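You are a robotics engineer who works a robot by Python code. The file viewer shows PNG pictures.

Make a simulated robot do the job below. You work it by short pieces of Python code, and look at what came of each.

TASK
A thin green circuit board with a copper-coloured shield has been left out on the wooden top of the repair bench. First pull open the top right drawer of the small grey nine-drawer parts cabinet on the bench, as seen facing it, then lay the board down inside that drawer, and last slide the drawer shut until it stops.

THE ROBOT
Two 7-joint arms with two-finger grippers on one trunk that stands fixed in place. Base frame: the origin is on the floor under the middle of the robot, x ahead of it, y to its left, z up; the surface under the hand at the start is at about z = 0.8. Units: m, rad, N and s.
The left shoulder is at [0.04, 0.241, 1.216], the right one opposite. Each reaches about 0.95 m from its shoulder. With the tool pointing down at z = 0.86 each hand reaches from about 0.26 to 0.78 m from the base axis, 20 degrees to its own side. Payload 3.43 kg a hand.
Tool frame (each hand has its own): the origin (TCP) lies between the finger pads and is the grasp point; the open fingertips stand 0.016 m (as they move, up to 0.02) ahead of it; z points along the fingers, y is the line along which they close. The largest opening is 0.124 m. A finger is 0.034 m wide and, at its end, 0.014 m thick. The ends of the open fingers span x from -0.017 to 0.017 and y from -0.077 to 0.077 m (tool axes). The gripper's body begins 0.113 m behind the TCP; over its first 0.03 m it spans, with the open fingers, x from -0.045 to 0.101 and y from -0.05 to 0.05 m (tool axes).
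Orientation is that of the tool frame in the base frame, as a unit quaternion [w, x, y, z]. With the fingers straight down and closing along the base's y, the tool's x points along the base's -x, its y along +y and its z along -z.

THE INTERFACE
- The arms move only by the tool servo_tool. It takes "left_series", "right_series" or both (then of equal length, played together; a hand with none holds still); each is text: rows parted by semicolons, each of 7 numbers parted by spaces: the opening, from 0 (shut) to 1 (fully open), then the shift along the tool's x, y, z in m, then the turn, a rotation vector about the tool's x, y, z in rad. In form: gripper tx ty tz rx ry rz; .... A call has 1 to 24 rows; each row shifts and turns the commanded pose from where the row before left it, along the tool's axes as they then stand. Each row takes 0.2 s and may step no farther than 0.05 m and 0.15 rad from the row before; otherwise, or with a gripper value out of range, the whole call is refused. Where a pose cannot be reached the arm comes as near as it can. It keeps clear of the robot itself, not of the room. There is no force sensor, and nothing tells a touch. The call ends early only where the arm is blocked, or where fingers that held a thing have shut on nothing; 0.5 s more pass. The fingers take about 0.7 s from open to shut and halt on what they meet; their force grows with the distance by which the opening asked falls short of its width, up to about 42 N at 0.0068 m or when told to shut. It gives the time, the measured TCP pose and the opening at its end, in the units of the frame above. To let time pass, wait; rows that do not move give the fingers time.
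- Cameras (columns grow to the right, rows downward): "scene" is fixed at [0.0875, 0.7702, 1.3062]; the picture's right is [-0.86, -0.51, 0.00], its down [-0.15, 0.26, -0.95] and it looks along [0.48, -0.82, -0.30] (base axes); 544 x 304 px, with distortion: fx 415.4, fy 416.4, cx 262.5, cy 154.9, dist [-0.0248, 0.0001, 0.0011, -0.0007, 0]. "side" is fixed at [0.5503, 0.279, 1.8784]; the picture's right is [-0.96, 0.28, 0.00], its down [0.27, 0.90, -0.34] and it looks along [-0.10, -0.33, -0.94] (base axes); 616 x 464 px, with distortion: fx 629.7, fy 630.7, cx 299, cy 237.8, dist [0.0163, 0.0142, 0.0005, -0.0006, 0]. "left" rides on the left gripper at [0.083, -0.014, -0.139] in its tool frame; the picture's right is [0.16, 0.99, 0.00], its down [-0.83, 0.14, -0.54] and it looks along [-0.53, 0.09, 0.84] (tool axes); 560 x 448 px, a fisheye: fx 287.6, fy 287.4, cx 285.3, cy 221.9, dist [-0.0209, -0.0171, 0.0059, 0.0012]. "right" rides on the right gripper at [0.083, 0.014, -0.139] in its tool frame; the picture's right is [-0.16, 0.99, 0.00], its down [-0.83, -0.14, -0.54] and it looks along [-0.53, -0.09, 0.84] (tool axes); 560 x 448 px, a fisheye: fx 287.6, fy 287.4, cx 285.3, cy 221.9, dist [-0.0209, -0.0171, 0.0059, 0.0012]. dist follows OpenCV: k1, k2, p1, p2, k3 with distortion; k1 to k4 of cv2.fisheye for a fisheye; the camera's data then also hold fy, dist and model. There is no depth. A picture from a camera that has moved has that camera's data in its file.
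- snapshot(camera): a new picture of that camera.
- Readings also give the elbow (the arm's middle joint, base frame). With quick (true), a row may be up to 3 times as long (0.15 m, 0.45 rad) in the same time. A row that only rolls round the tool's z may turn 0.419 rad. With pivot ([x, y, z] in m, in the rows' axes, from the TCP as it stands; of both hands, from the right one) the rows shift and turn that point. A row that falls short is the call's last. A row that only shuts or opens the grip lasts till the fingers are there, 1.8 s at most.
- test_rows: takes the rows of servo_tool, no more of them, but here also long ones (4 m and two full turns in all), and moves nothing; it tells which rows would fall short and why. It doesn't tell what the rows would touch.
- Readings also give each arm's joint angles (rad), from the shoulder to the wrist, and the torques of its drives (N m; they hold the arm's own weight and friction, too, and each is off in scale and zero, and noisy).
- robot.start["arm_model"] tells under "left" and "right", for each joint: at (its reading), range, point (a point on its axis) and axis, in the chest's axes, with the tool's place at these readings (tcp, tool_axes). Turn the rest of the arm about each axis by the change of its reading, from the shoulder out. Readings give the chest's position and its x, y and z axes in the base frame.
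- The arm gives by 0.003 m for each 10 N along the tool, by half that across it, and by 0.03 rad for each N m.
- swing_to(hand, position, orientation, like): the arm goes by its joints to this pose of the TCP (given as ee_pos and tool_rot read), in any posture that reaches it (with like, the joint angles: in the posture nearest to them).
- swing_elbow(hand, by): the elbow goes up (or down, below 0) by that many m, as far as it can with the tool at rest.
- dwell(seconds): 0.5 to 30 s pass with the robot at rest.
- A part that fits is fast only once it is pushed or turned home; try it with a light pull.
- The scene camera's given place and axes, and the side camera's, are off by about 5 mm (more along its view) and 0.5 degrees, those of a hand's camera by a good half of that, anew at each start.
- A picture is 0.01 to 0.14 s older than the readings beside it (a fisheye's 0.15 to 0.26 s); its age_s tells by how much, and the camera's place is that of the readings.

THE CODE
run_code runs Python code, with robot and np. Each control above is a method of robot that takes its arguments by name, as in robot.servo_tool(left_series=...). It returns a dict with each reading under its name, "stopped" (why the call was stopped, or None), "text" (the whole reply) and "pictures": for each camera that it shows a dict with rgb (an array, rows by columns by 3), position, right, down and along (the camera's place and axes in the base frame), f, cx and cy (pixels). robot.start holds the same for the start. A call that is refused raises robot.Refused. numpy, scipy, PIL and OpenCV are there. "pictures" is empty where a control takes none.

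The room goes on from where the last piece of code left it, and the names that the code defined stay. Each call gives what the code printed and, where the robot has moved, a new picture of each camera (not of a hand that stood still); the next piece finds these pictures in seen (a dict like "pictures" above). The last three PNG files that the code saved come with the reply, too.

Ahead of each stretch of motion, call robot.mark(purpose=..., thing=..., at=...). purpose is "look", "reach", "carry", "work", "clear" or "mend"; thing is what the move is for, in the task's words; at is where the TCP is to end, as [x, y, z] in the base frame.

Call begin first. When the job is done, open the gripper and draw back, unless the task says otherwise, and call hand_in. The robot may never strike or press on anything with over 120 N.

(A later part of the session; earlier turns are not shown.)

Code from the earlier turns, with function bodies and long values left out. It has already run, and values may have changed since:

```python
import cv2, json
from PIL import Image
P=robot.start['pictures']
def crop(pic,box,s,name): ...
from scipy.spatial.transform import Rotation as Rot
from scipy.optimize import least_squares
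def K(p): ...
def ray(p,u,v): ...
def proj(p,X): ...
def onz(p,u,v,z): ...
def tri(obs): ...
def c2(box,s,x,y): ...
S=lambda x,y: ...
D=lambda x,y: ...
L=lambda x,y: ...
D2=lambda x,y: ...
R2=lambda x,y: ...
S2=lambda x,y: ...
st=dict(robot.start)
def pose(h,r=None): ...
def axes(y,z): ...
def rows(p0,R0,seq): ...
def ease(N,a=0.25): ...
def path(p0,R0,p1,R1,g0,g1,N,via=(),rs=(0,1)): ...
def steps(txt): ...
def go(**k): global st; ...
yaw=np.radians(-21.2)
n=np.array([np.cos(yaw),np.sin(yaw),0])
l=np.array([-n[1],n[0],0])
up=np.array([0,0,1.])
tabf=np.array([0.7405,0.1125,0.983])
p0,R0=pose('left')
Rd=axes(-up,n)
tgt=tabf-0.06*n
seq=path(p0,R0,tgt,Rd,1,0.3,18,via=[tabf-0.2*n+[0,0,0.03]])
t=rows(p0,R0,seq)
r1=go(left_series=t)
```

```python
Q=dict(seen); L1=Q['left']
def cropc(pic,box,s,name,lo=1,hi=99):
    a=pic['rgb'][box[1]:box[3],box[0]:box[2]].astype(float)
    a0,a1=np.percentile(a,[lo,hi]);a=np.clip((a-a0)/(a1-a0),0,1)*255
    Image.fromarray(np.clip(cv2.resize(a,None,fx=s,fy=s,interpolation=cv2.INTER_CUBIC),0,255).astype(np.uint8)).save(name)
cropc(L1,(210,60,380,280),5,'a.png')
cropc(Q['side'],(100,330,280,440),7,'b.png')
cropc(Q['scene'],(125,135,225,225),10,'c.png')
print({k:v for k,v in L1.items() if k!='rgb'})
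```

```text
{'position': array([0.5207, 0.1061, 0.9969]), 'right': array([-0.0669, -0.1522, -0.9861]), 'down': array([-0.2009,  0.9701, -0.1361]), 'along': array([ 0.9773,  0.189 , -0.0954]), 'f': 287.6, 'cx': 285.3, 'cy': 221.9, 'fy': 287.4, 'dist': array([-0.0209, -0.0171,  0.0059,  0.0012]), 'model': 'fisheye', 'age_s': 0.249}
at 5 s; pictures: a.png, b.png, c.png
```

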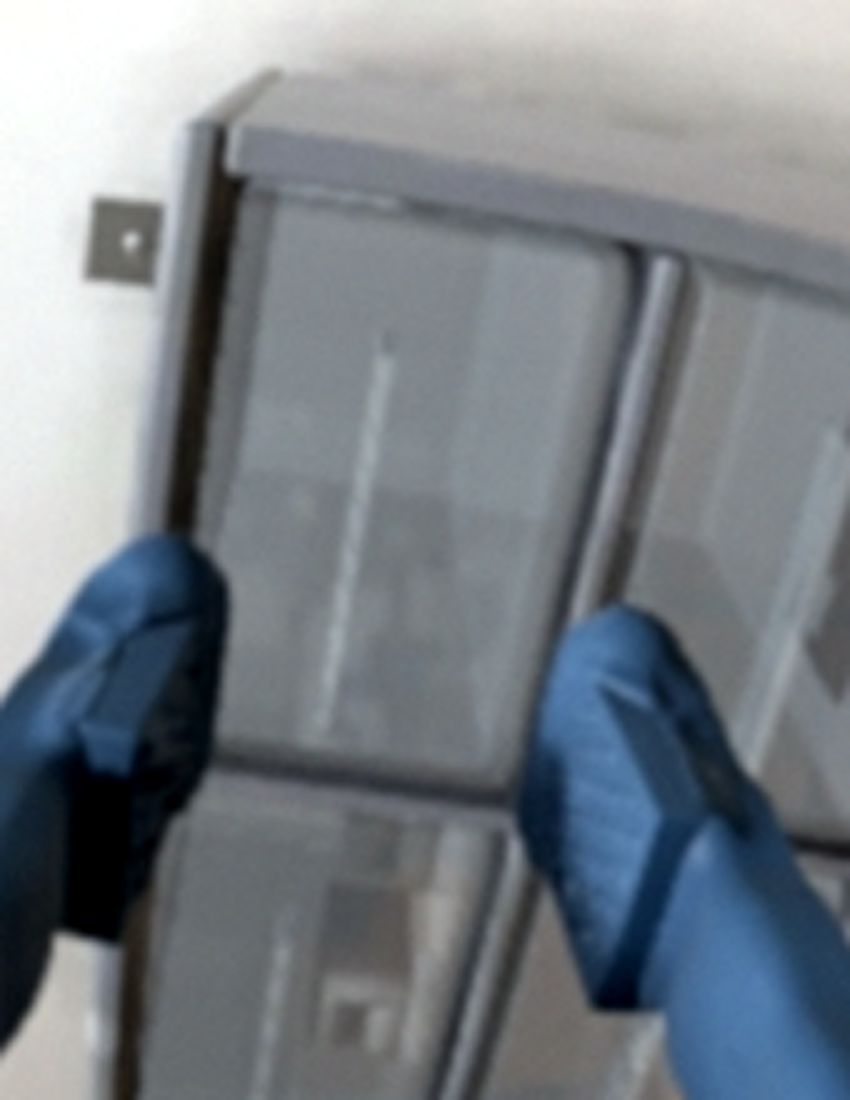

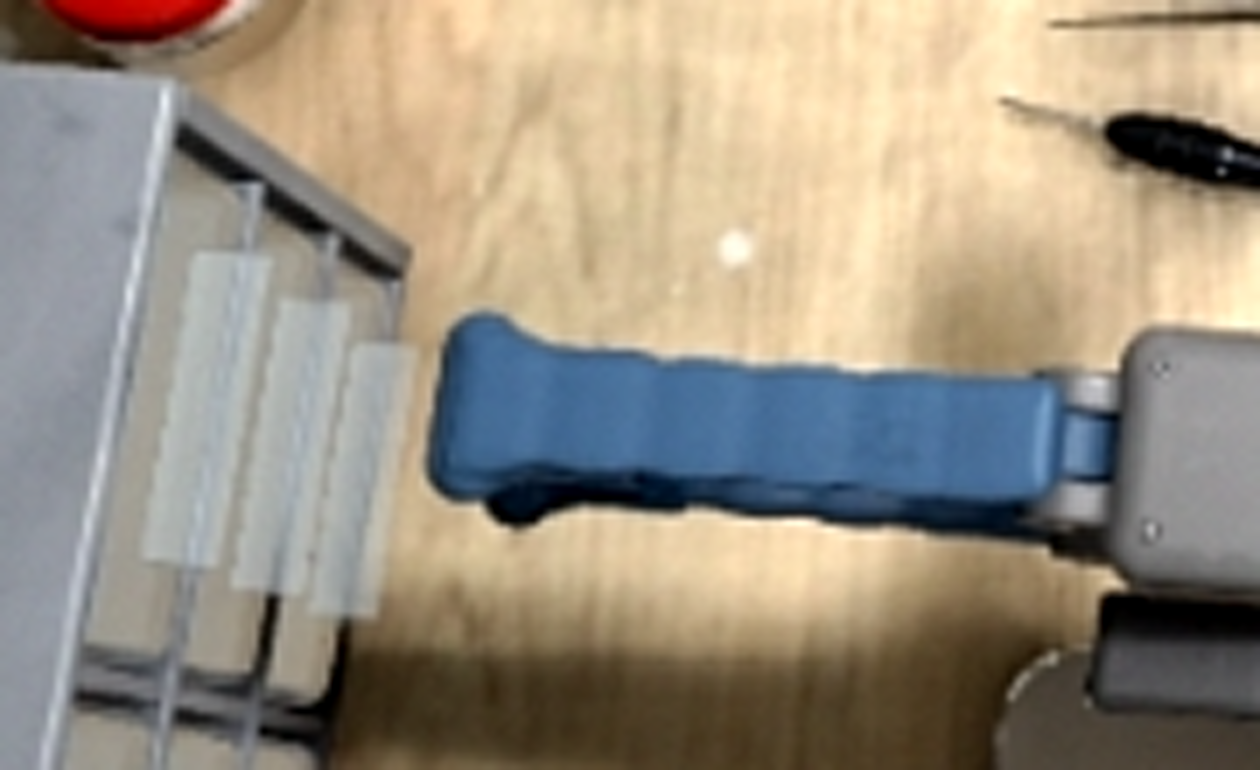

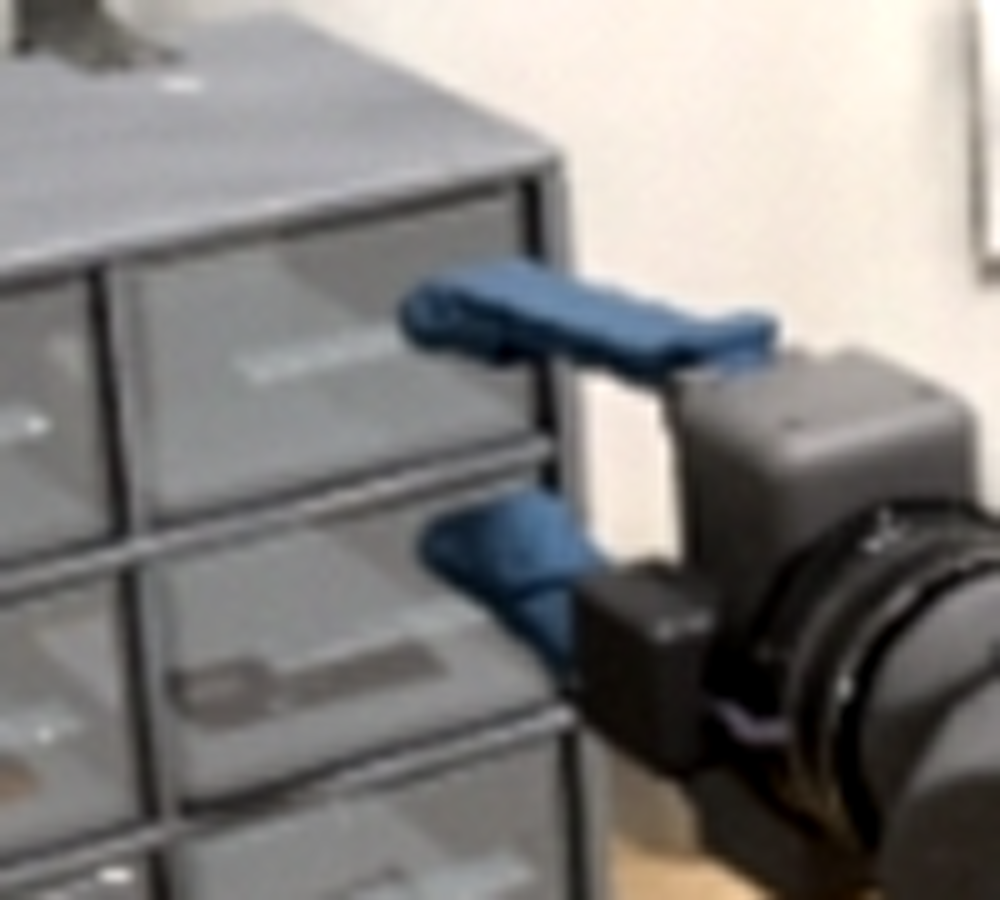

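```python
LL=lambda x,y:(L1,*c2((210,60),5,x,y))
DD=lambda x,y:(Q['side'],*c2((100,330),7,x,y))
SS=lambda x,y:(Q['scene'],*c2((125,135),10,x,y))
p1,R1=pose('left')
def nl(X): return np.array([X@n,X@l,X[2]]).round(4)
print('tcp',nl(p1),R1.as_matrix().round(4))
for nm,o in dict(tabFR=[LL(384,355),DD(270,255)],tabFL=[LL(322,736),DD(217,568)],top=[LL(185,122),DD(172,82)],bot=[(L1,487,146),DD(412,252)]).items():
    X,e=tri(o);print(nm,nl(X),e)
for nm,xy in dict(FR=(270,255),FL=(217,568),BR=(195,252),BL=(143,560)).items(): print(nm,nl(onz(*DD(*xy),0.9845)))
for nm,xy in dict(tip=(436,402),r=(487,311),l=(462,499)).items(): print(nm,nl(onz(*DD(*xy),p1[2]+0.0184+0.007)))
print('front dir',nl(onz(*DD(172,82),1.017)),nl(onz(*DD(58,770),1.017)))
def overlay(pic,box,s,name,pts,col=(255,0,0)):
    a=pic['rgb'][box[1]:box[3],box[0]:box[2]].astype(float)
    a=(255*(a/255)**0.7)
    a=np.ascontiguousarray(np.clip(cv2.resize(a,None,fx=s,fy=s,interpolation=cv2.INTER_CUBIC),0,255).astype(np.uint8))
    for u,v in proj(pic,np.array(pts)): cv2.circle(a,(int(round((u-box[0]+.5)*s-.5)),int(round((v-box[1]+.5)*s-.5))),1,col,-1)
    Image.fromarray(a).save(name)
def tips(p,R,w,zc=0.013):
    o=[]
    for sg in(-1,1):
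        for x in(-.01,.01):
            for a in np.linspace(0,2*np.pi,30): o.append([x,sg*(w/2+.007)+.007*np.cos(a),zc+.007*np.sin(a)])
    return p+R.apply(o)
overlay(L1,(210,150,380,280),7,'a.png',tips(p1,R1,.0368))
overlay(Q['side'],(150,360,230,420),12,'b.png',tips(p1,R1,.0368))
overlay(Q['scene'],(155,150,215,205),14,'c.png',tips(p1,R1,.0368))
```

```text
tcp [0.587  0.3712 0.9813] [[-0.3646 -0.0044  0.9311]
 [-0.9312  0.0039 -0.3646]
 [-0.002  -1.     -0.0055]]
tabFR [0.6489 0.342  0.9853] [array([0.1, 5.8]), array([-0.4, -3.1])]
tabFL [0.6491 0.4044 0.9849] [array([0.1, 3.3]), array([-0.8, -1.8])]
top [0.6639 0.3142 1.0196] [array([0.2, 6.2]), array([ 0.2, -3.6])]
bot [0.665  0.3138 0.7954] [array([-0.2,  5.1]), array([-0.4, -2.9])]
FR [0.6478 0.3461 0.9845]
FL [0.6478 0.4067 0.9845]
BR [0.6629 0.3467 0.9845]
BL [0.6625 0.4063 0.9845]
tip [0.6053 0.3741 1.0067]
r [0.5982 0.3562 1.0067]
l [0.5975 0.3917 1.0067]
front dir [0.664  0.3186 1.017 ] [0.6622 0.4465 1.017 ]
at 5 s; pictures: a.png, b.png, c.png
```

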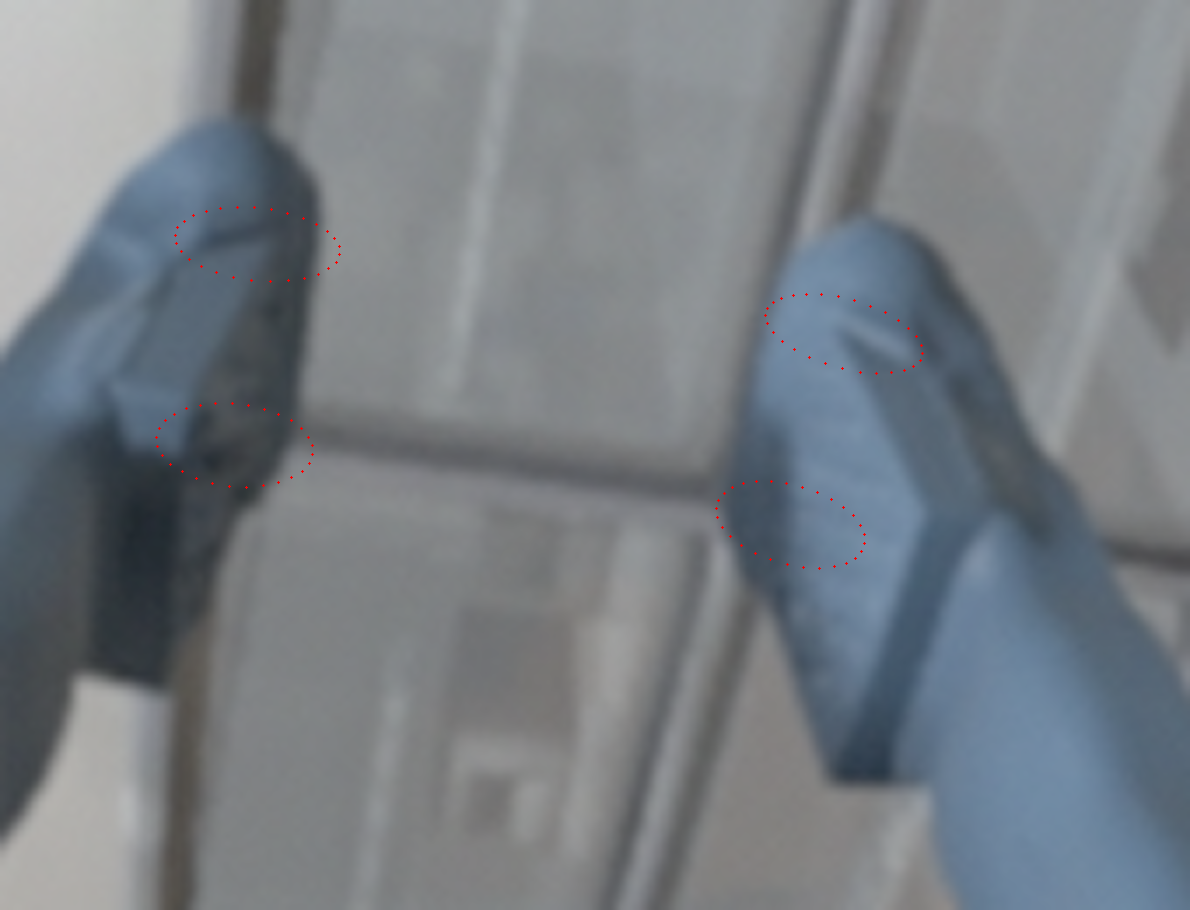

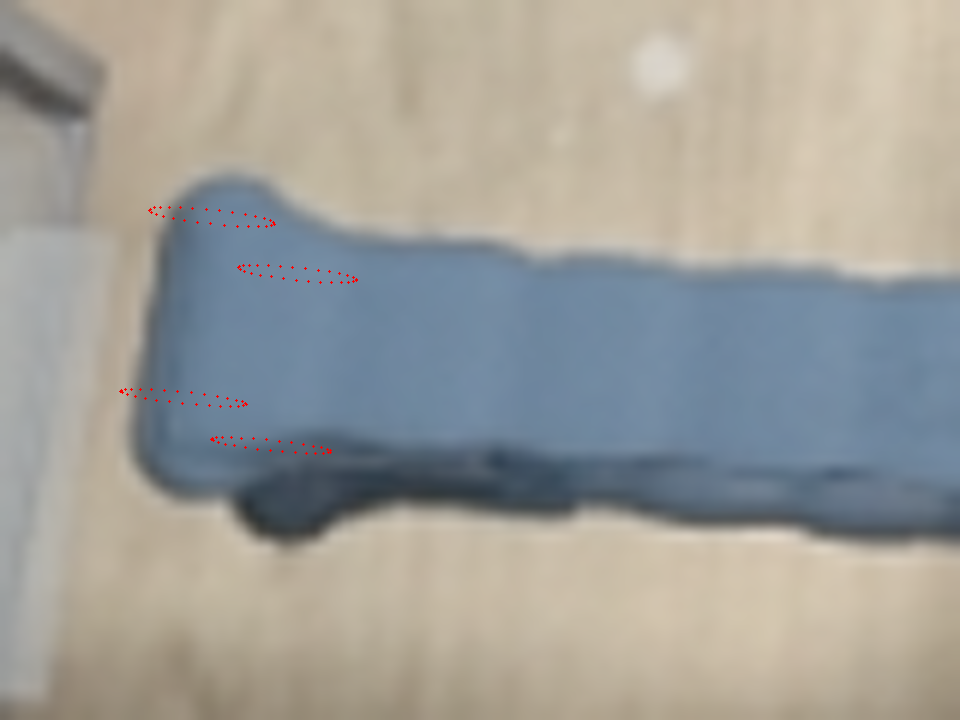

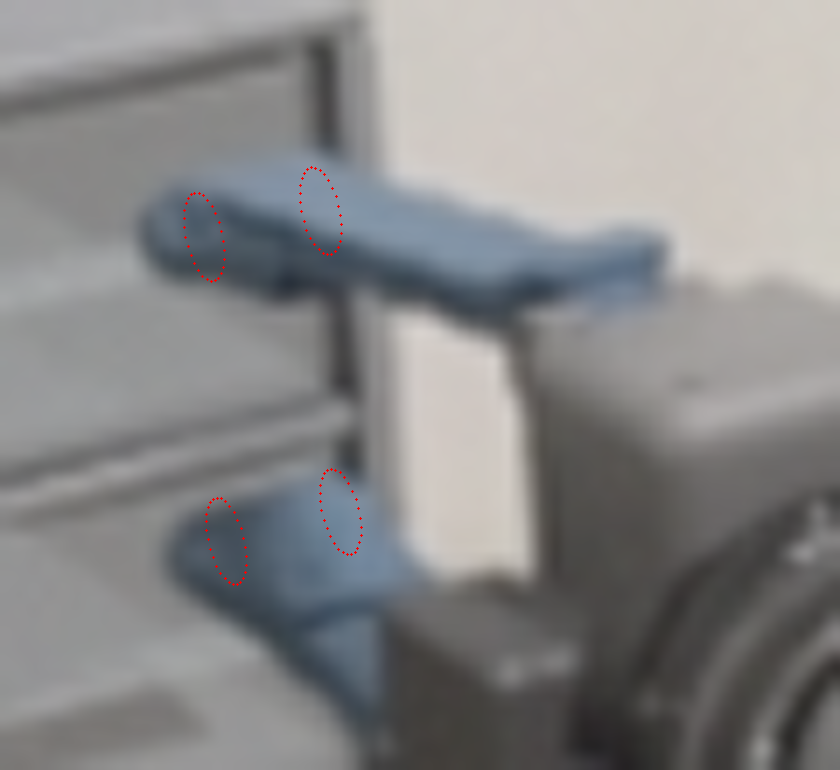

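```python
def W(a,b,z): return a*n+b*l+z*up
p1,R1=pose('left')
tgt=W(0.6445,0.3732,0.984)
seq=path(p1,R1,tgt,Rd,0.3,0.16,6)
robot.mark(purpose='reach',thing='handle of the top right drawer',at=tgt.tolist())
r2=go(left_series=rows(p1,R1,seq))
print(nl(pose('left')[0]))
Q2=r2['pictures']
cropc(Q2['left'],(190,100,400,320),4,'a.png')
cropc(Q2['side'],(100,330,200,440),9,'b.png')
```

```text
time: 6.3
left_ee_pos: [0.7373, 0.1148, 0.9841]
left_tool_rot: [-0.398, 0.4, -0.583, 0.585]
left_grip_width: 0.0209
left_joint angles: [0.363, 0.11, -0.215, 1.634, -2.738, 0.48, -1.997]
left_joint torques: [16.96, -1.14, 2.94, 9.95, 0.36, -0.79, -0.12]
left_elbow: [0.1982, 0.2752, 0.8867]
right_ee_pos: [0.327, -0.0941, 1.2084]
right_tool_rot: [0.0, -0.058, 0.998, 0.001]
right_grip_width: 0.1242
right_joint angles: [2.04, 0.581, -1.319, 2.107, -1.749, 2.22, -2.405]
right_joint torques: [14.11, -0.28, 8.47, -5.26, -0.04, 0.0, 0.0]
right_elbow: [0.3206, -0.4169, 1.3679]
left joints allow a turn about the tool's z of: [1.222, -0.873]
chest position: [-0.0003, 0.0001, 1.215]
chest axes: [[1.0, 0.0, 0.0], [0.0, 1.0, 0.0], [0.0, 0.0, 1.0]]
[0.6459 0.3737 0.9841]
Traceback (most recent call last):
  File "code8", line 10, in <module>
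    cropc(Q2['left'],(190,100,400,320),4,'a.png')
          ~~^^^^^^^^
KeyError: 'left'
at 6 s; pictures: scene, left, side
```

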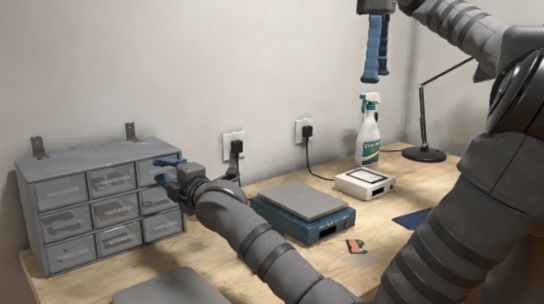

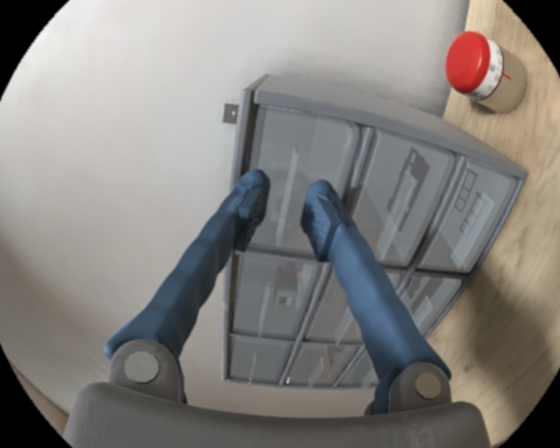

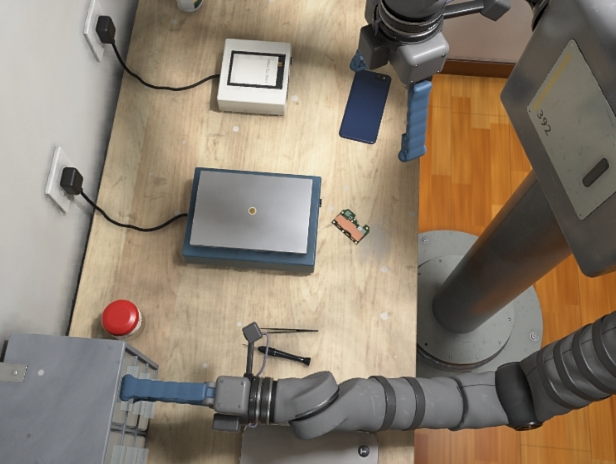

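```python
Q2=dict(seen)
cropc(Q2['left'],(190,100,400,320),4,'a.png')
cropc(Q2['side'],(100,330,200,440),9,'b.png')
p2,R2_=pose('left')
t=rows(p2,R2_,path(p2,R2_,p2-0.15*n,R2_,0,0,12))
print(robot.test_rows(left_series=t)['text'])
```

```text
every row is in reach
at 6 s; pictures: scene, side, a.png, b.png
```

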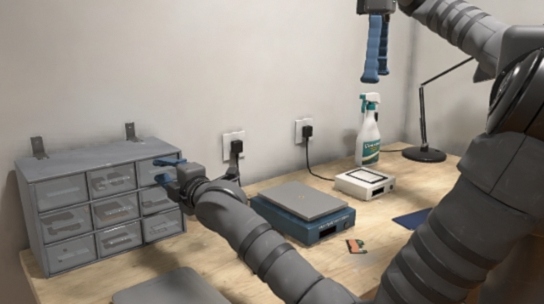

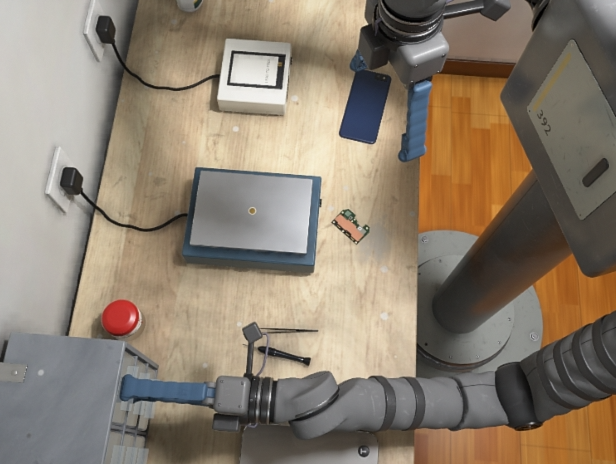

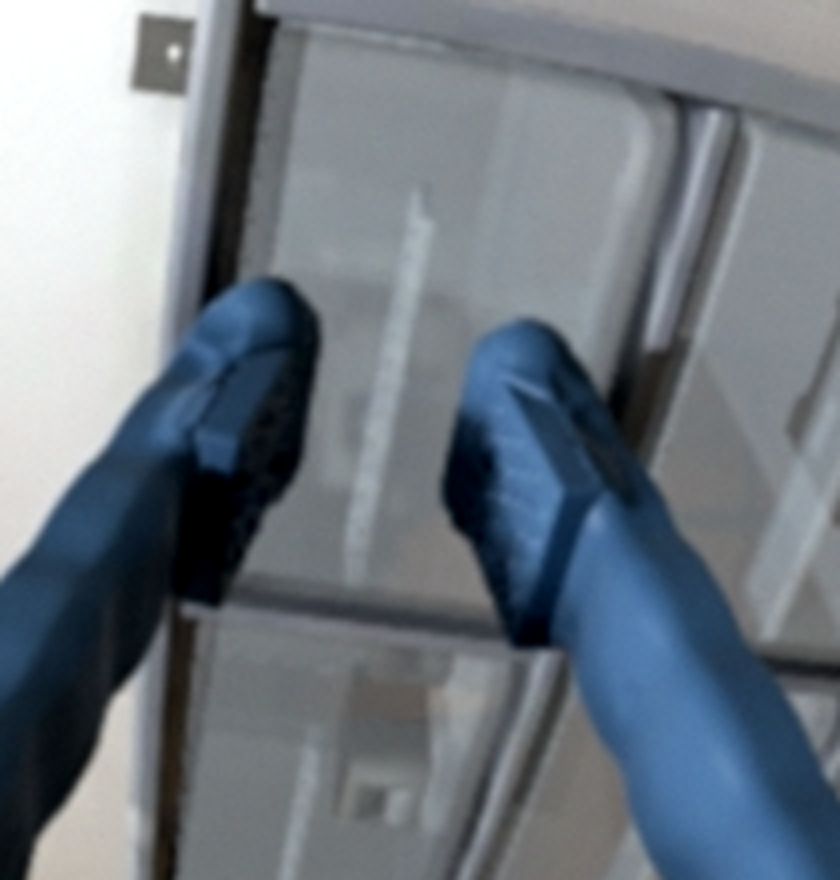

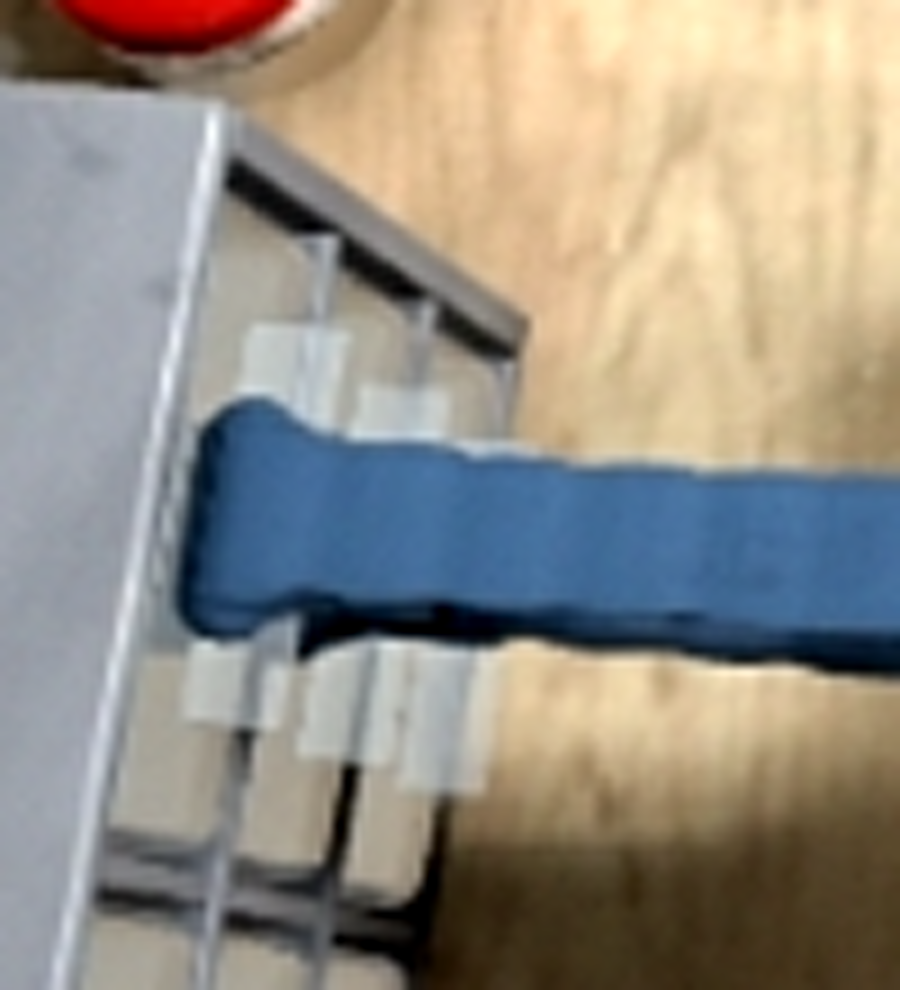

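```python
pc,Rc=pose('left')
robot.mark(purpose='reach',thing='handle of the top right drawer',at=pc.tolist())
r=go(left_series='0 0 0 0 0 0 0')
ya=np.radians(-20.9); nd=np.array([np.cos(ya),np.sin(ya),0])
pg=pc.copy()
tgt=pc-0.09*nd
robot.mark(purpose='work',thing='top right drawer (pull open)',at=tgt.tolist())
r3=go(left_series=rows(pc,Rd,path(pc,Rd,tgt,Rd,0,0,10)))
print(nl(pose('left')[0]),nl(tgt))
```

```text
time: 7.2
left_ee_pos: [0.7374, 0.1146, 0.9843]
left_tool_rot: [-0.398, 0.4, -0.583, 0.584]
left_grip_width: 0.0031
left_joint angles: [0.363, 0.108, -0.215, 1.634, -2.738, 0.48, -1.997]
left_joint torques: [16.28, -0.11, 2.51, 10.11, 0.45, -0.8, -0.1]
left_elbow: [0.1947, 0.2738, 0.8834]
right_ee_pos: [0.327, -0.0942, 1.2084]
right_tool_rot: [-0.001, -0.058, 0.998, 0.0]
right_grip_width: 0.1242
right_joint angles: [2.04, 0.583, -1.319, 2.107, -1.749, 2.22, -2.407]
right_joint torques: [14.71, -0.77, 8.08, -5.11, -0.06, -0.05, 0.01]
right_elbow: [0.3251, -0.4139, 1.3673]
left joints allow a turn about the tool's z of: [1.222, -0.873]
chest position: [-0.0003, 0.0001, 1.215]
chest axes: [[1.0, 0.0, 0.0], [0.0, 1.0, 0.0], [0.0, 0.0, 1.0]]
time: 9.7
left_ee_pos: [0.6535, 0.1488, 0.9846]
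left_tool_rot: [-0.398, 0.4, -0.584, 0.584]
left_grip_width: 0.0031
left_joint angles: [0.134, 0.138, -0.119, 1.936, -2.724, 0.595, -2.075]
left_joint torques: [13.57, -1.96, 0.93, 13.13, 1.12, -1.19, -0.07]
left_elbow: [0.1187, 0.2876, 0.8626]
right_ee_pos: [0.3273, -0.0939, 1.2083]
right_tool_rot: [-0.002, -0.058, 0.998, 0.0]
right_grip_width: 0.1242
right_joint angles: [2.04, 0.583, -1.319, 2.107, -1.749, 2.22, -2.405]
right_joint torques: [15.24, -1.09, 8.08, -5.07, -0.08, 0.01, 0.04]
right_elbow: [0.3251, -0.4139, 1.3673]
left joints allow a turn about the tool's z of: [1.222, -0.873]
chest position: [-0.0, 0.0003, 1.215]
chest axes: [[1.0, 0.0, -0.0003], [0.0, 1.0, -0.0002], [0.0003, 0.0002, 1.0]]
[0.5555 0.3751 0.9846] [0.5559 0.3732 0.9841]
at 10 s; pictures: scene, left, side
```

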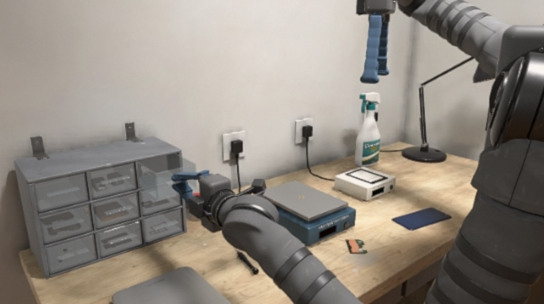

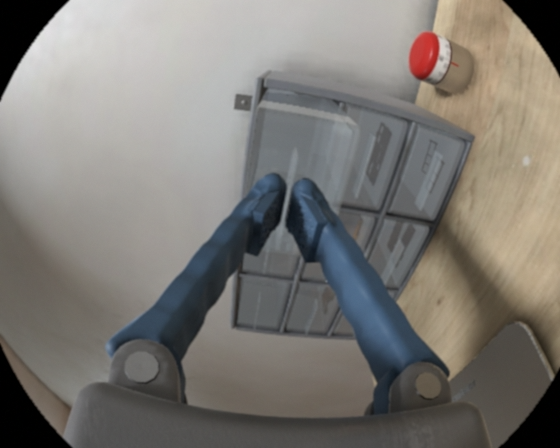

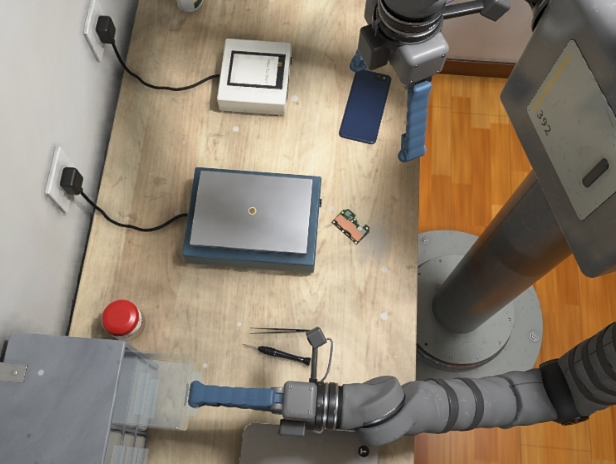

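```python
Q3=dict(seen)
cropc(Q3['left'],(215,60,400,300),4,'a.png')
cropc(Q3['side'],(100,330,220,445),9,'b.png')
cropc(Q3['scene'],(125,135,225,225),10,'c.png')
```

```text
at 10 s; pictures: a.png, b.png, c.png
```

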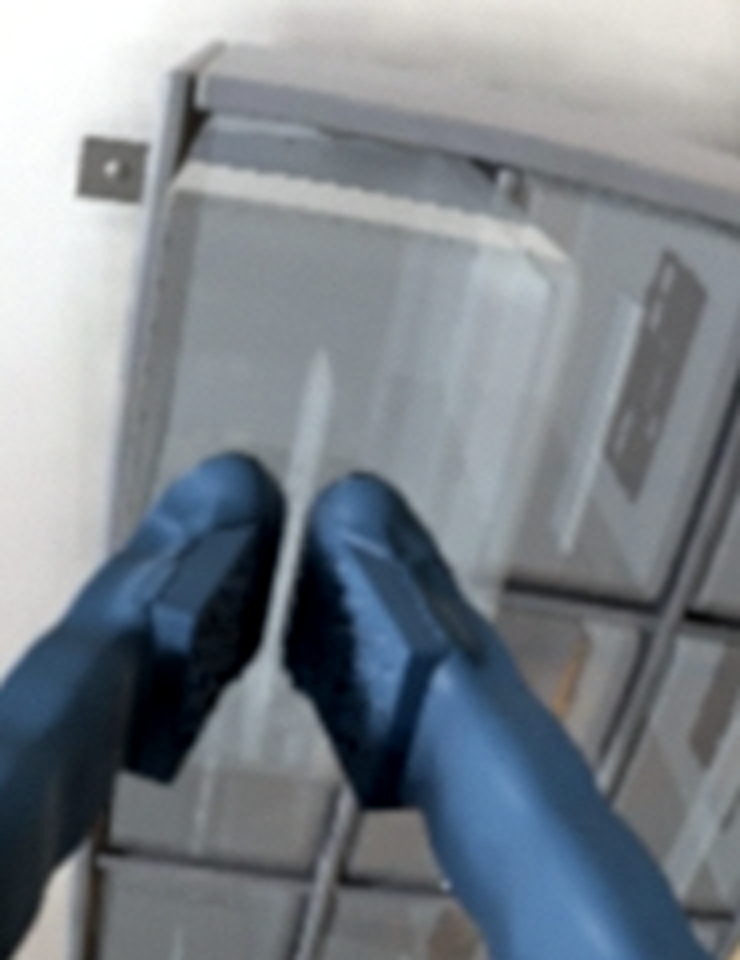

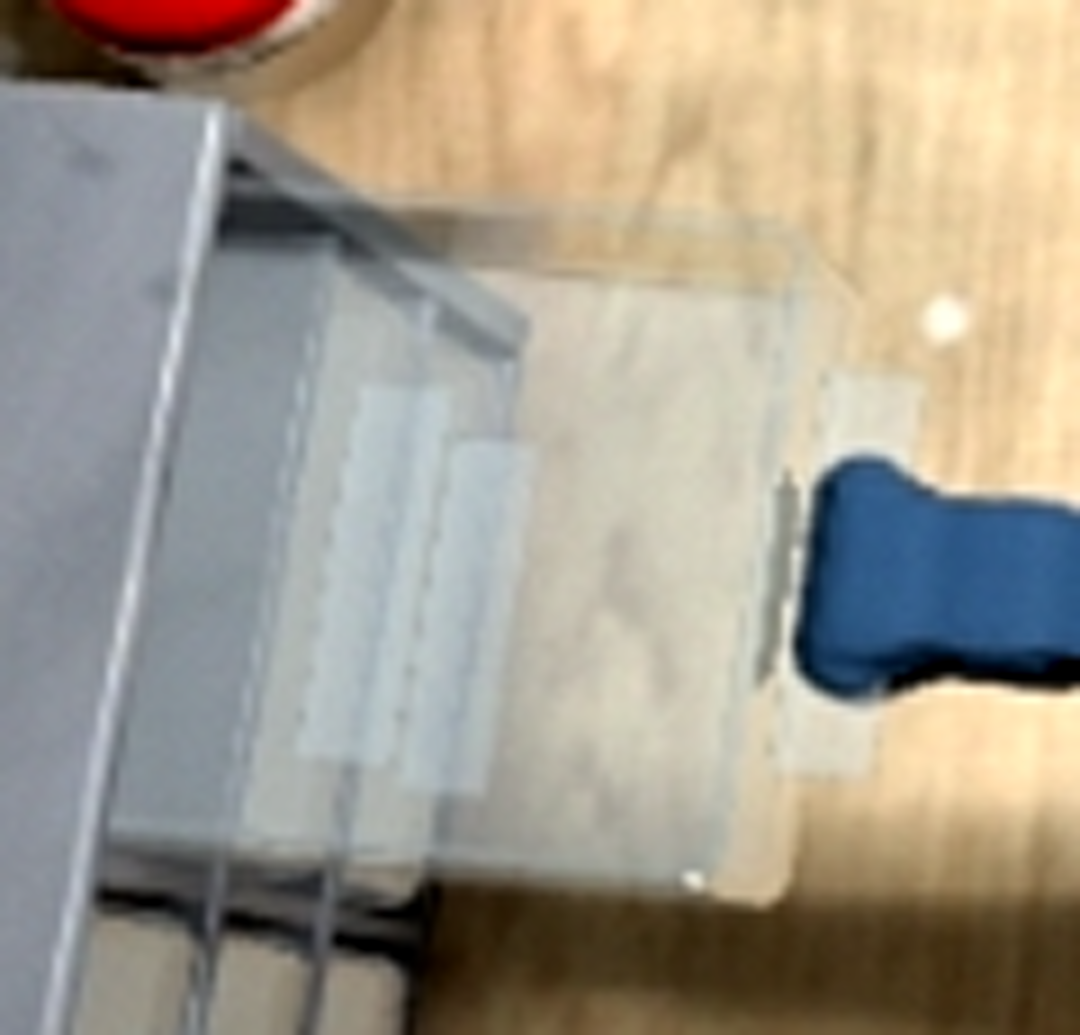

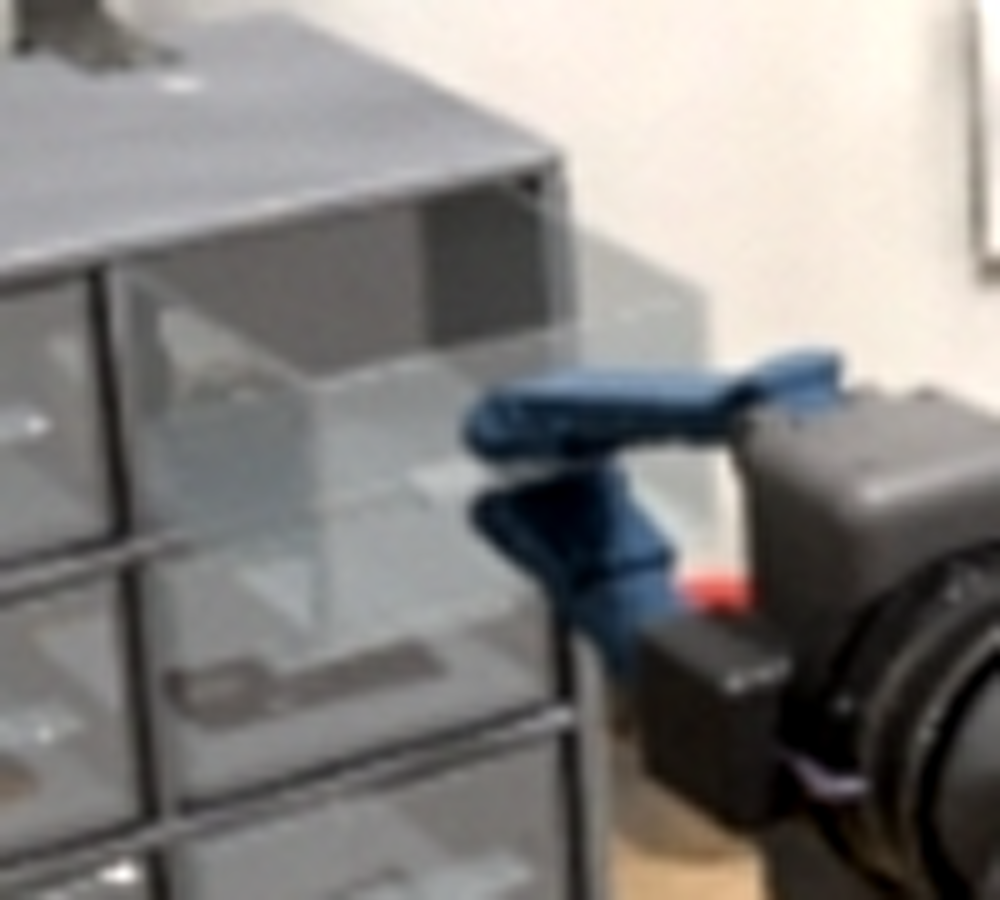

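```python
D3=lambda x,y:(Q3['side'],*c2((100,330),9,x,y))
L3=lambda x,y:(Q3['left'],*c2((215,60),4,x,y))
S3=lambda x,y:(Q3['scene'],*c2((125,135),10,x,y))
def onn(p,u,v,a):
    o,d=ray(p,u,v); return o+d*(a-o@n)/(d@n)
for nm,xy,z in [('rimFR',(808,215),1.011),('rimFL',(718,897),1.011),('rimBL',(104,838),1.011),('rimBR',(228,175),1.011),('tabFR',(924,381),.9845),('tabFL',(866,778),.9845),('tabBR',(825,373),.9845)]:
    print(nm,nl(onz(*D3(*xy),z)))
for nm,xy in dict(topR=(172,190),botR=(578,270),botL=(452,785),tab=(322,350)).items(): print(nm,nl(onn(*L3(*xy),0.574)))
for nm,xy in dict(shelfTop=(497,178),shelfBot=(520,182)).items(): print(nm,nl(onn(*L3(*xy),0.664)))
for nm,xy in dict(topL=(312,380),topR=(706,287),botL=(322,650)).items(): print(nm,nl(onn(*S3(*xy),0.574)))
```

```text
rimFR [0.5739 0.327  1.011 ]
rimFL [0.5729 0.4264 1.011 ]
rimBL [0.6637 0.4252 1.011 ]
rimBR [0.6629 0.328  1.011 ]
tabFR [0.5573 0.347  0.9845]
tabFL [0.558  0.4065 0.9845]
tabBR [0.5728 0.347  0.9845]
topR [0.574  0.3194 1.0092]
botR [0.574  0.3203 0.9513]
botL [0.574  0.4135 0.9475]
tab [0.574  0.3393 0.9849]
shelfTop [0.664  0.3205 0.9467]
shelfBot [0.664  0.3203 0.9415]
topL [0.574  0.4239 1.0098]
topR [0.574  0.3312 1.0105]
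botL [0.574  0.4267 0.9499]
at 10 s; pictures: none, as the robot has not moved
```

```python
cmd=tgt.copy()
ya=np.radians(-22.2); nd=np.array([np.cos(ya),np.sin(ya),0])
tgt=pg-0.110*nd
robot.mark(purpose='work',thing='top right drawer (pull open)',at=tgt.tolist())
r4=go(left_series=rows(cmd,Rd,path(cmd,Rd,tgt,Rd,0,0,4)))
cmd=tgt.copy()
print(nl(pose('left')[0]),nl(tgt))
```

```text
time: 10.9
left_ee_pos: [0.6344, 0.1561, 0.9844]
left_tool_rot: [-0.399, 0.399, -0.583, 0.585]
left_grip_width: 0.0031
left_joint angles: [0.084, 0.159, -0.106, 1.991, -2.712, 0.595, -2.068]
left_joint torques: [10.79, 1.58, 4.35, 9.74, 0.22, -0.99, -0.02]
left_elbow: [0.0973, 0.2966, 0.8543]
right_ee_pos: [0.327, -0.0943, 1.2084]
right_tool_rot: [-0.001, -0.058, 0.998, 0.0]
right_grip_width: 0.1242
right_joint angles: [2.04, 0.581, -1.319, 2.107, -1.749, 2.22, -2.407]
right_joint torques: [14.38, -1.35, 8.14, -5.35, -0.12, -0.07, -0.02]
right_elbow: [0.3251, -0.4139, 1.3673]
left joints allow a turn about the tool's z of: [1.222, -0.873]
chest position: [-0.0004, -0.0001, 1.215]
chest axes: [[1.0, -0.0002, 0.0001], [0.0002, 1.0, 0.0002], [-0.0001, -0.0002, 1.0]]
[0.535  0.375  0.9844] [0.5359 0.3756 0.9841]
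at 11 s; pictures: scene, left, side
```

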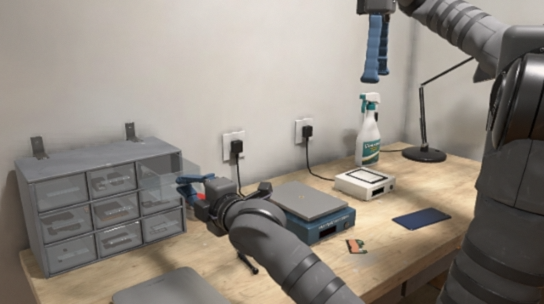

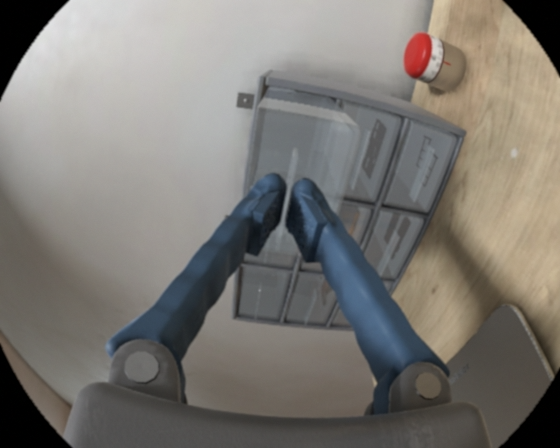

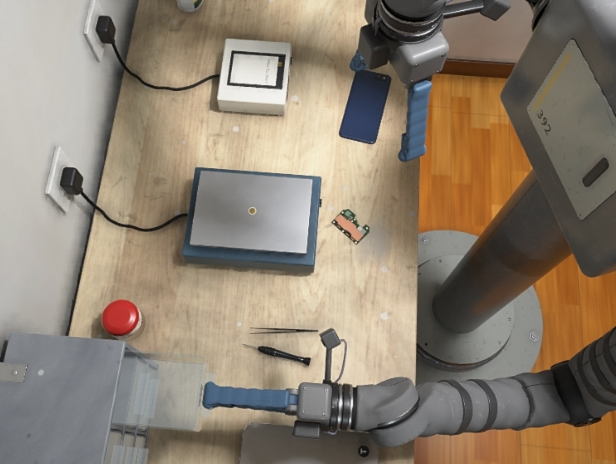

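```python
Q4=dict(seen)
ua=np.array([-0.496,0.868,0]);ua/=np.linalg.norm(ua);va=np.array([-ua[1],ua[0],0])
A=np.array([0.375,-0.1115,0.8]); bc=A+0.0313*ua+0.017*va
print(bc,nl(bc),nl(A))
print('knob',nl(tri([(P['side'],321,203),(P['scene'],347.5,224)])[0]))
print('base front',nl(tri([(P['side'],314,266),(P['scene'],308,229.5)])[0]),nl(tri([(P['side'],321,177),(P['scene'],355.5,209.5)])[0]))
# finger outline in the tool frame (opening 0.0368)
def intool(pic,p,R,u,v,x):
    o,d=ray(pic,u,v);o=R.inv().apply(o-p);d=R.inv().apply(d);return (o+d*(x-o[0])/d[0]).round(4)
pp,RR=pose('left',r1)
for uv in [(226,177),(205,210),(180,245),(160,278),(143,308),(120,330),(102,352),(142,367),(428,384)]: print(uv,intool(L1,pp,RR,*uv,0.013))
Rb=axes(ua,-up)
pre=bc+[0,0,0.085]
p_a=cmd-0.025*nd
seqL=[(cmd-0.008*nd,Rd,0.18),(p_a,Rd,0.2)]+path(p_a,Rd,pre,Rb,0.2,0.6,20,via=[p_a-0.12*nd+[0,0,0.02],bc+[0,0.02,0.24]])
tL=rows(cmd,Rd,seqL);print(steps(tL))
pr,Rr=pose('right'); prt=np.array([0.30,-0.34,1.2084])
seqR=path(pr,Rr,prt,Rr,1,1,12);seqR+= [seqR[-1]]*(len(seqL)-12)
tR=rows(pr,Rr,seqR)
x=robot.test_rows(left_series=tL,right_series=tR);print(x['text'],x.keys())
```

```text
[ 0.34471072 -0.09275835  0.8       ] [0.3549 0.0382 0.8   ] [0.3899 0.0317 0.8   ]
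knob [0.4071 0.0077 0.8262]
base front [0.4123 0.1377 0.8521] [ 0.412  -0.0291  0.8537]
(226, 177) [ 0.013  -0.0378  0.0127]
(205, 210) [ 0.013  -0.0409 -0.0264]
(180, 245) [ 0.013  -0.0446 -0.0545]
(160, 278) [ 0.013  -0.0464 -0.0739]
(143, 308) [ 0.013  -0.0477 -0.0882]
(120, 330) [ 0.013  -0.052  -0.0984]
(102, 352) [ 0.013  -0.0547 -0.1076]
(142, 367) [ 0.013  -0.0415 -0.1084]
(428, 384) [ 0.013   0.042  -0.1081]
(22, np.float64(0.03), np.float64(0.112))
left hand would fall short: row 7, 8, 9, 10, 11, 12, 13, 14, 15, 16, 17, 18, 19, 20, 21 (row 7: joint 5 at its end (1 is at the shoulder); short by 0.017 m and 0.07 rad; another posture of the arm reaches the last pose)
right hand would fall short: row 10, 11 (row 10: joint 7 at its end (1 is at the shoulder); short by 0.02 m and 0.0 rad; another posture of the arm reaches the last pose) dict_keys(['stopped', 'text', 'left hand would fall short', 'right hand would fall short', 'pictures'])
at 11 s; pictures: scene, side
```

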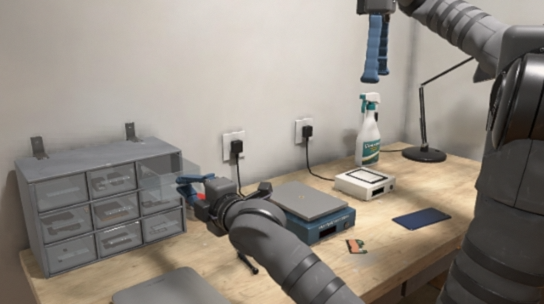

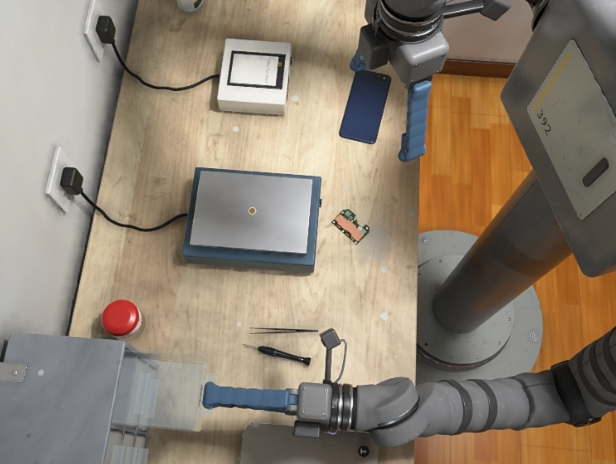

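```python
AM=robot.start['arm_model']
def fk(h,q):
    m=AM[h];R=np.eye(3);t=np.array([0,0,1.215]);pts=[];axs=[]
    for i in range(7):
        a=np.array(m['axis'][i]);a=a/np.linalg.norm(a);c=np.array(m['point'][i])
        pts.append(R@c+t);axs.append(R@a)
        Ri=Rot.from_rotvec(a*(q[i]-m['at'][i])).as_matrix()
        t=R@(c-Ri@c)+t;R=R@Ri
    return R@np.array(m['tcp'])+t,Rot.from_matrix(R@np.array(m['tool_axes']).T),np.array(pts),np.array(axs)
def ik(h,p,R,q0,w=1e-3):
    lo,hi=np.array(AM[h]['range']).T
    def f(q):
        a,b,_,_=fk(h,q);return np.r_[a-p,0.3*(R.inv()*b).as_rotvec(),w*(q-q0)]
    s=least_squares(f,np.clip(q0,lo+1e-3,hi-1e-3),bounds=(lo,hi));return s.x,np.linalg.norm(s.fun[:6])
q4=np.array(st['left_joint angles']);print(fk('left',q4)[0],pose('left')[0])
qs=np.array(robot.start['left_joint angles'])
for q0 in (q4,qs,(q4+qs)/2):
    q,e=ik('left',pre,Rb,q0);print(q.round(2),round(e,4),fk('left',q)[2][3].round(3))
plc=W(0.609,0.3745,0.973)
for dz in(0,0.08):
    q,e=ik('left',plc+[0,0,dz],Rb,(q4+qs)/2);print('place',q.round(2),round(e,4),fk('left',q)[2][3].round(3))
for nm,via,rs,end in [('a',[p_a-0.12*nd+[0,0,0.02],bc+[0,0.02,0.24]],(0.25,1),pre),
                  ('b',[p_a-0.2*nd+[0,0,0.08],bc+[0,0.1,0.26]],(0,1),pre),
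                  ('c',[p_a-0.2*nd+[0,0,0.08],bc+[0,0.1,0.26]],(0,0.7),pre),
                  ('d',[p_a-0.1*nd+[0,0,0.12],bc+[0,0.03,0.26]],(0,1),pre)]:
    seqL=[(cmd-0.008*nd,Rd,0.18),(p_a,Rd,0.2)]+path(p_a,Rd,end,Rb,0.2,0.6,22,via=via,rs=rs)
    tL=rows(cmd,Rd,seqL);print(nm,steps(tL),robot.test_rows(left_series=tL)['text'])
Rrt=Rot.from_rotvec([0,0,-0.6])*Rr
print(robot.test_rows(right_series=rows(pr,Rr,path(pr,Rr,prt,Rrt,1,1,12)))['text'])
```

```text
[0.63489391 0.15707947 0.98355204] [0.6344 0.1561 0.9844]
[ 1.15  0.07 -1.44  1.89 -2.74  2.24 -1.66] 0.0 [0.378 0.234 1.07 ]
[ 1.4   0.07 -1.66  1.89 -2.35  1.85 -1.37] 0.0 [0.402 0.236 1.151]
[ 1.26  0.07 -1.54  1.89 -2.56  2.06 -1.52] 0.0 [0.391 0.237 1.105]
place [ 1.51  0.19 -1.4   0.76 -2.39  2.01 -2.73] 0.0 [0.405 0.279 1.2  ]
place [ 1.65  0.17 -1.44  0.71 -2.37  2.14 -2.82] 0.0 [0.405 0.271 1.249]
a (24, np.float64(0.0272), np.float64(0.136)) left hand would fall short: row 10, 11, 12, 13, 14, 15, 16, 17, 18, 19, 20, 21, 22, 23 (row 10: the arm would meet the robot's body; short by 0.012 m and 0.07 rad; another posture of the arm reaches the last pose)
b (24, np.float64(0.0304), np.float64(0.102)) left hand would fall short: row 8, 9, 10, 11, 12, 13, 14, 15, 16, 17, 18, 19, 20, 21, 22, 23 (row 8: joint 5 at its end (1 is at the shoulder); short by 0.026 m and 0.087 rad; another posture of the arm reaches the last pose)
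c (24, np.float64(0.0304), np.float64(0.145)) left hand would fall short: row 7, 8, 9, 10, 11, 12, 13, 14, 15, 16, 17, 18, 19, 20, 21, 22, 23 (row 7: joint 5 at its end (1 is at the shoulder); short by 0.016 m and 0.07 rad; another posture of the arm reaches the last pose)
d (24, np.float64(0.0296), np.float64(0.102)) left hand would fall short: row 7, 8, 9, 10, 11, 12, 13, 14, 15, 16, 17, 18, 19, 20, 21, 22, 23 (row 7: joint 5 at its end (1 is at the shoulder); short by 0.02 m and 0.07 rad; another posture of the arm reaches the last pose)
every row is in reach
at 11 s; pictures: scene, side
```

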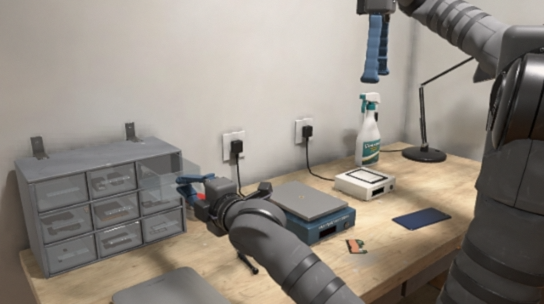

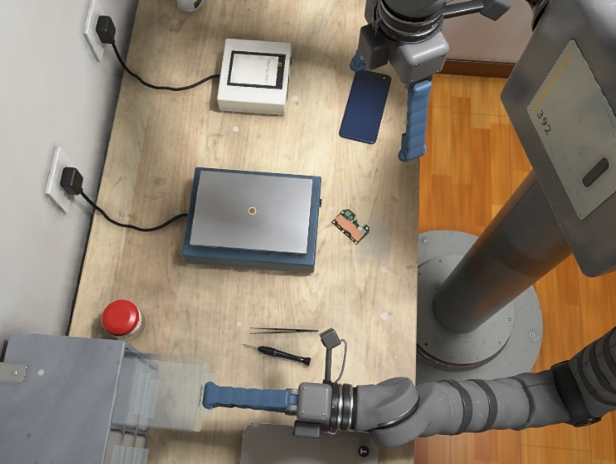

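```python
qa,_=ik('left',p_a,Rd,q4)
for q0 in ([1.5,0.15,-1.65,1.89,-2.2,1.8,-1.35],[1.7,0.2,-1.8,1.89,-1.9,1.6,-1.2]):
    qb,e=ik('left',pre,Rb,np.array(q0));print(qb.round(2),e)
    seq=[]
    for s in ease(22):
        p,R,pts,_=fk('left',qa+(qb-qa)*s);seq.append((p,R,0.2+0.4*s))
    for s in np.linspace(0,1,9):
        p,R,pts,_=fk('left',qa+(qb-qa)*s);print(p.round(3),nl(p),R.as_matrix()[:,2].round(2),'elbow',pts[3].round(3))
    tL=rows(cmd,Rd,[(cmd-0.008*nd,Rd,0.18),(p_a,Rd,0.2)]+seq);print(steps(tL),robot.test_rows(left_series=tL)['text'])
```

```text
[ 1.46  0.06 -1.71  1.89 -2.27  1.77 -1.32] 5.598918252120137e-07
[0.612 0.166 0.984] [0.5109 0.376  0.9841] [ 0.93 -0.36  0.  ] elbow [0.08  0.304 0.855]
[0.607 0.035 1.03 ] [0.5532 0.252  1.0303] [ 0.79 -0.61  0.  ] elbow [0.142 0.293 0.866]
[ 0.567 -0.081  1.065] [0.5577 0.1295 1.0654] [ 0.59 -0.81 -0.04] elbow [0.201 0.281 0.887]
[ 0.503 -0.171  1.077] [0.5308 0.0227 1.0774] [ 0.35 -0.92 -0.16] elbow [0.255 0.271 0.918]
[ 0.432 -0.227  1.061] [ 0.4848 -0.055   1.0611] [ 0.13 -0.93 -0.34] elbow [0.302 0.261 0.958]
[ 0.371 -0.244  1.02 ] [ 0.4344 -0.0935  1.0203] [-0.02 -0.83 -0.56] elbow [0.341 0.253 1.004]
[ 0.334 -0.224  0.967] [ 0.3923 -0.0883  0.9666] [-0.09 -0.62 -0.78] elbow [0.371 0.245 1.056]
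[ 0.326 -0.171  0.916] [ 0.3657 -0.0415  0.9161] [-0.07 -0.33 -0.94] elbow [0.393 0.239 1.111]
[ 0.345 -0.093  0.885] [0.3549 0.0382 0.885 ] [-0. -0. -1.] elbow [0.405 0.234 1.169]
(24, np.float64(0.063), np.float64(0.165)) every row is in reach
[ 1.64  0.02 -1.87  1.89 -2.04  1.51 -1.2 ] 9.341159253680581e-07
[0.612 0.166 0.984] [0.5109 0.376  0.9841] [ 0.93 -0.36  0.  ] elbow [0.08  0.304 0.855]
[0.606 0.023 1.048] [0.5562 0.2407 1.0484] [ 0.78 -0.63  0.05] elbow [0.15  0.29  0.868]
[ 0.557 -0.102  1.098] [0.5562 0.1063 1.0981] [ 0.55 -0.84  0.03] elbow [0.215 0.277 0.894]
[ 0.481 -0.198  1.117] [ 0.5199 -0.0109  1.1167] [ 0.28 -0.96 -0.07] elbow [0.274 0.264 0.932]
[ 0.399 -0.256  1.098] [ 0.4644 -0.0947  1.0976] [ 0.05 -0.96 -0.26] elbow [0.322 0.253 0.98 ]
[ 0.333 -0.272  1.046] [ 0.4089 -0.1329  1.0465] [-0.11 -0.85 -0.51] elbow [0.361 0.242 1.036]
[ 0.301 -0.246  0.98 ] [ 0.3691 -0.1202  0.9796] [-0.16 -0.63 -0.76] elbow [0.388 0.233 1.097]
[ 0.307 -0.183  0.919] [ 0.352  -0.0595  0.9188] [-0.11 -0.34 -0.94] elbow [0.404 0.226 1.163]
[ 0.345 -0.093  0.885] [0.3549 0.0382 0.885 ] [-0.  0. -1.] elbow [0.407 0.22  1.23 ]
(24, np.float64(0.0709), np.float64(0.179)) left hand would fall short: row 15, 16, 17, 18, 19, 20, 21, 22, 23, 24 (row 15: the arm would meet the other arm; short by 0.019 m and 0.07 rad; another posture of the arm reaches the last pose)
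at 11 s; pictures: scene, side
```

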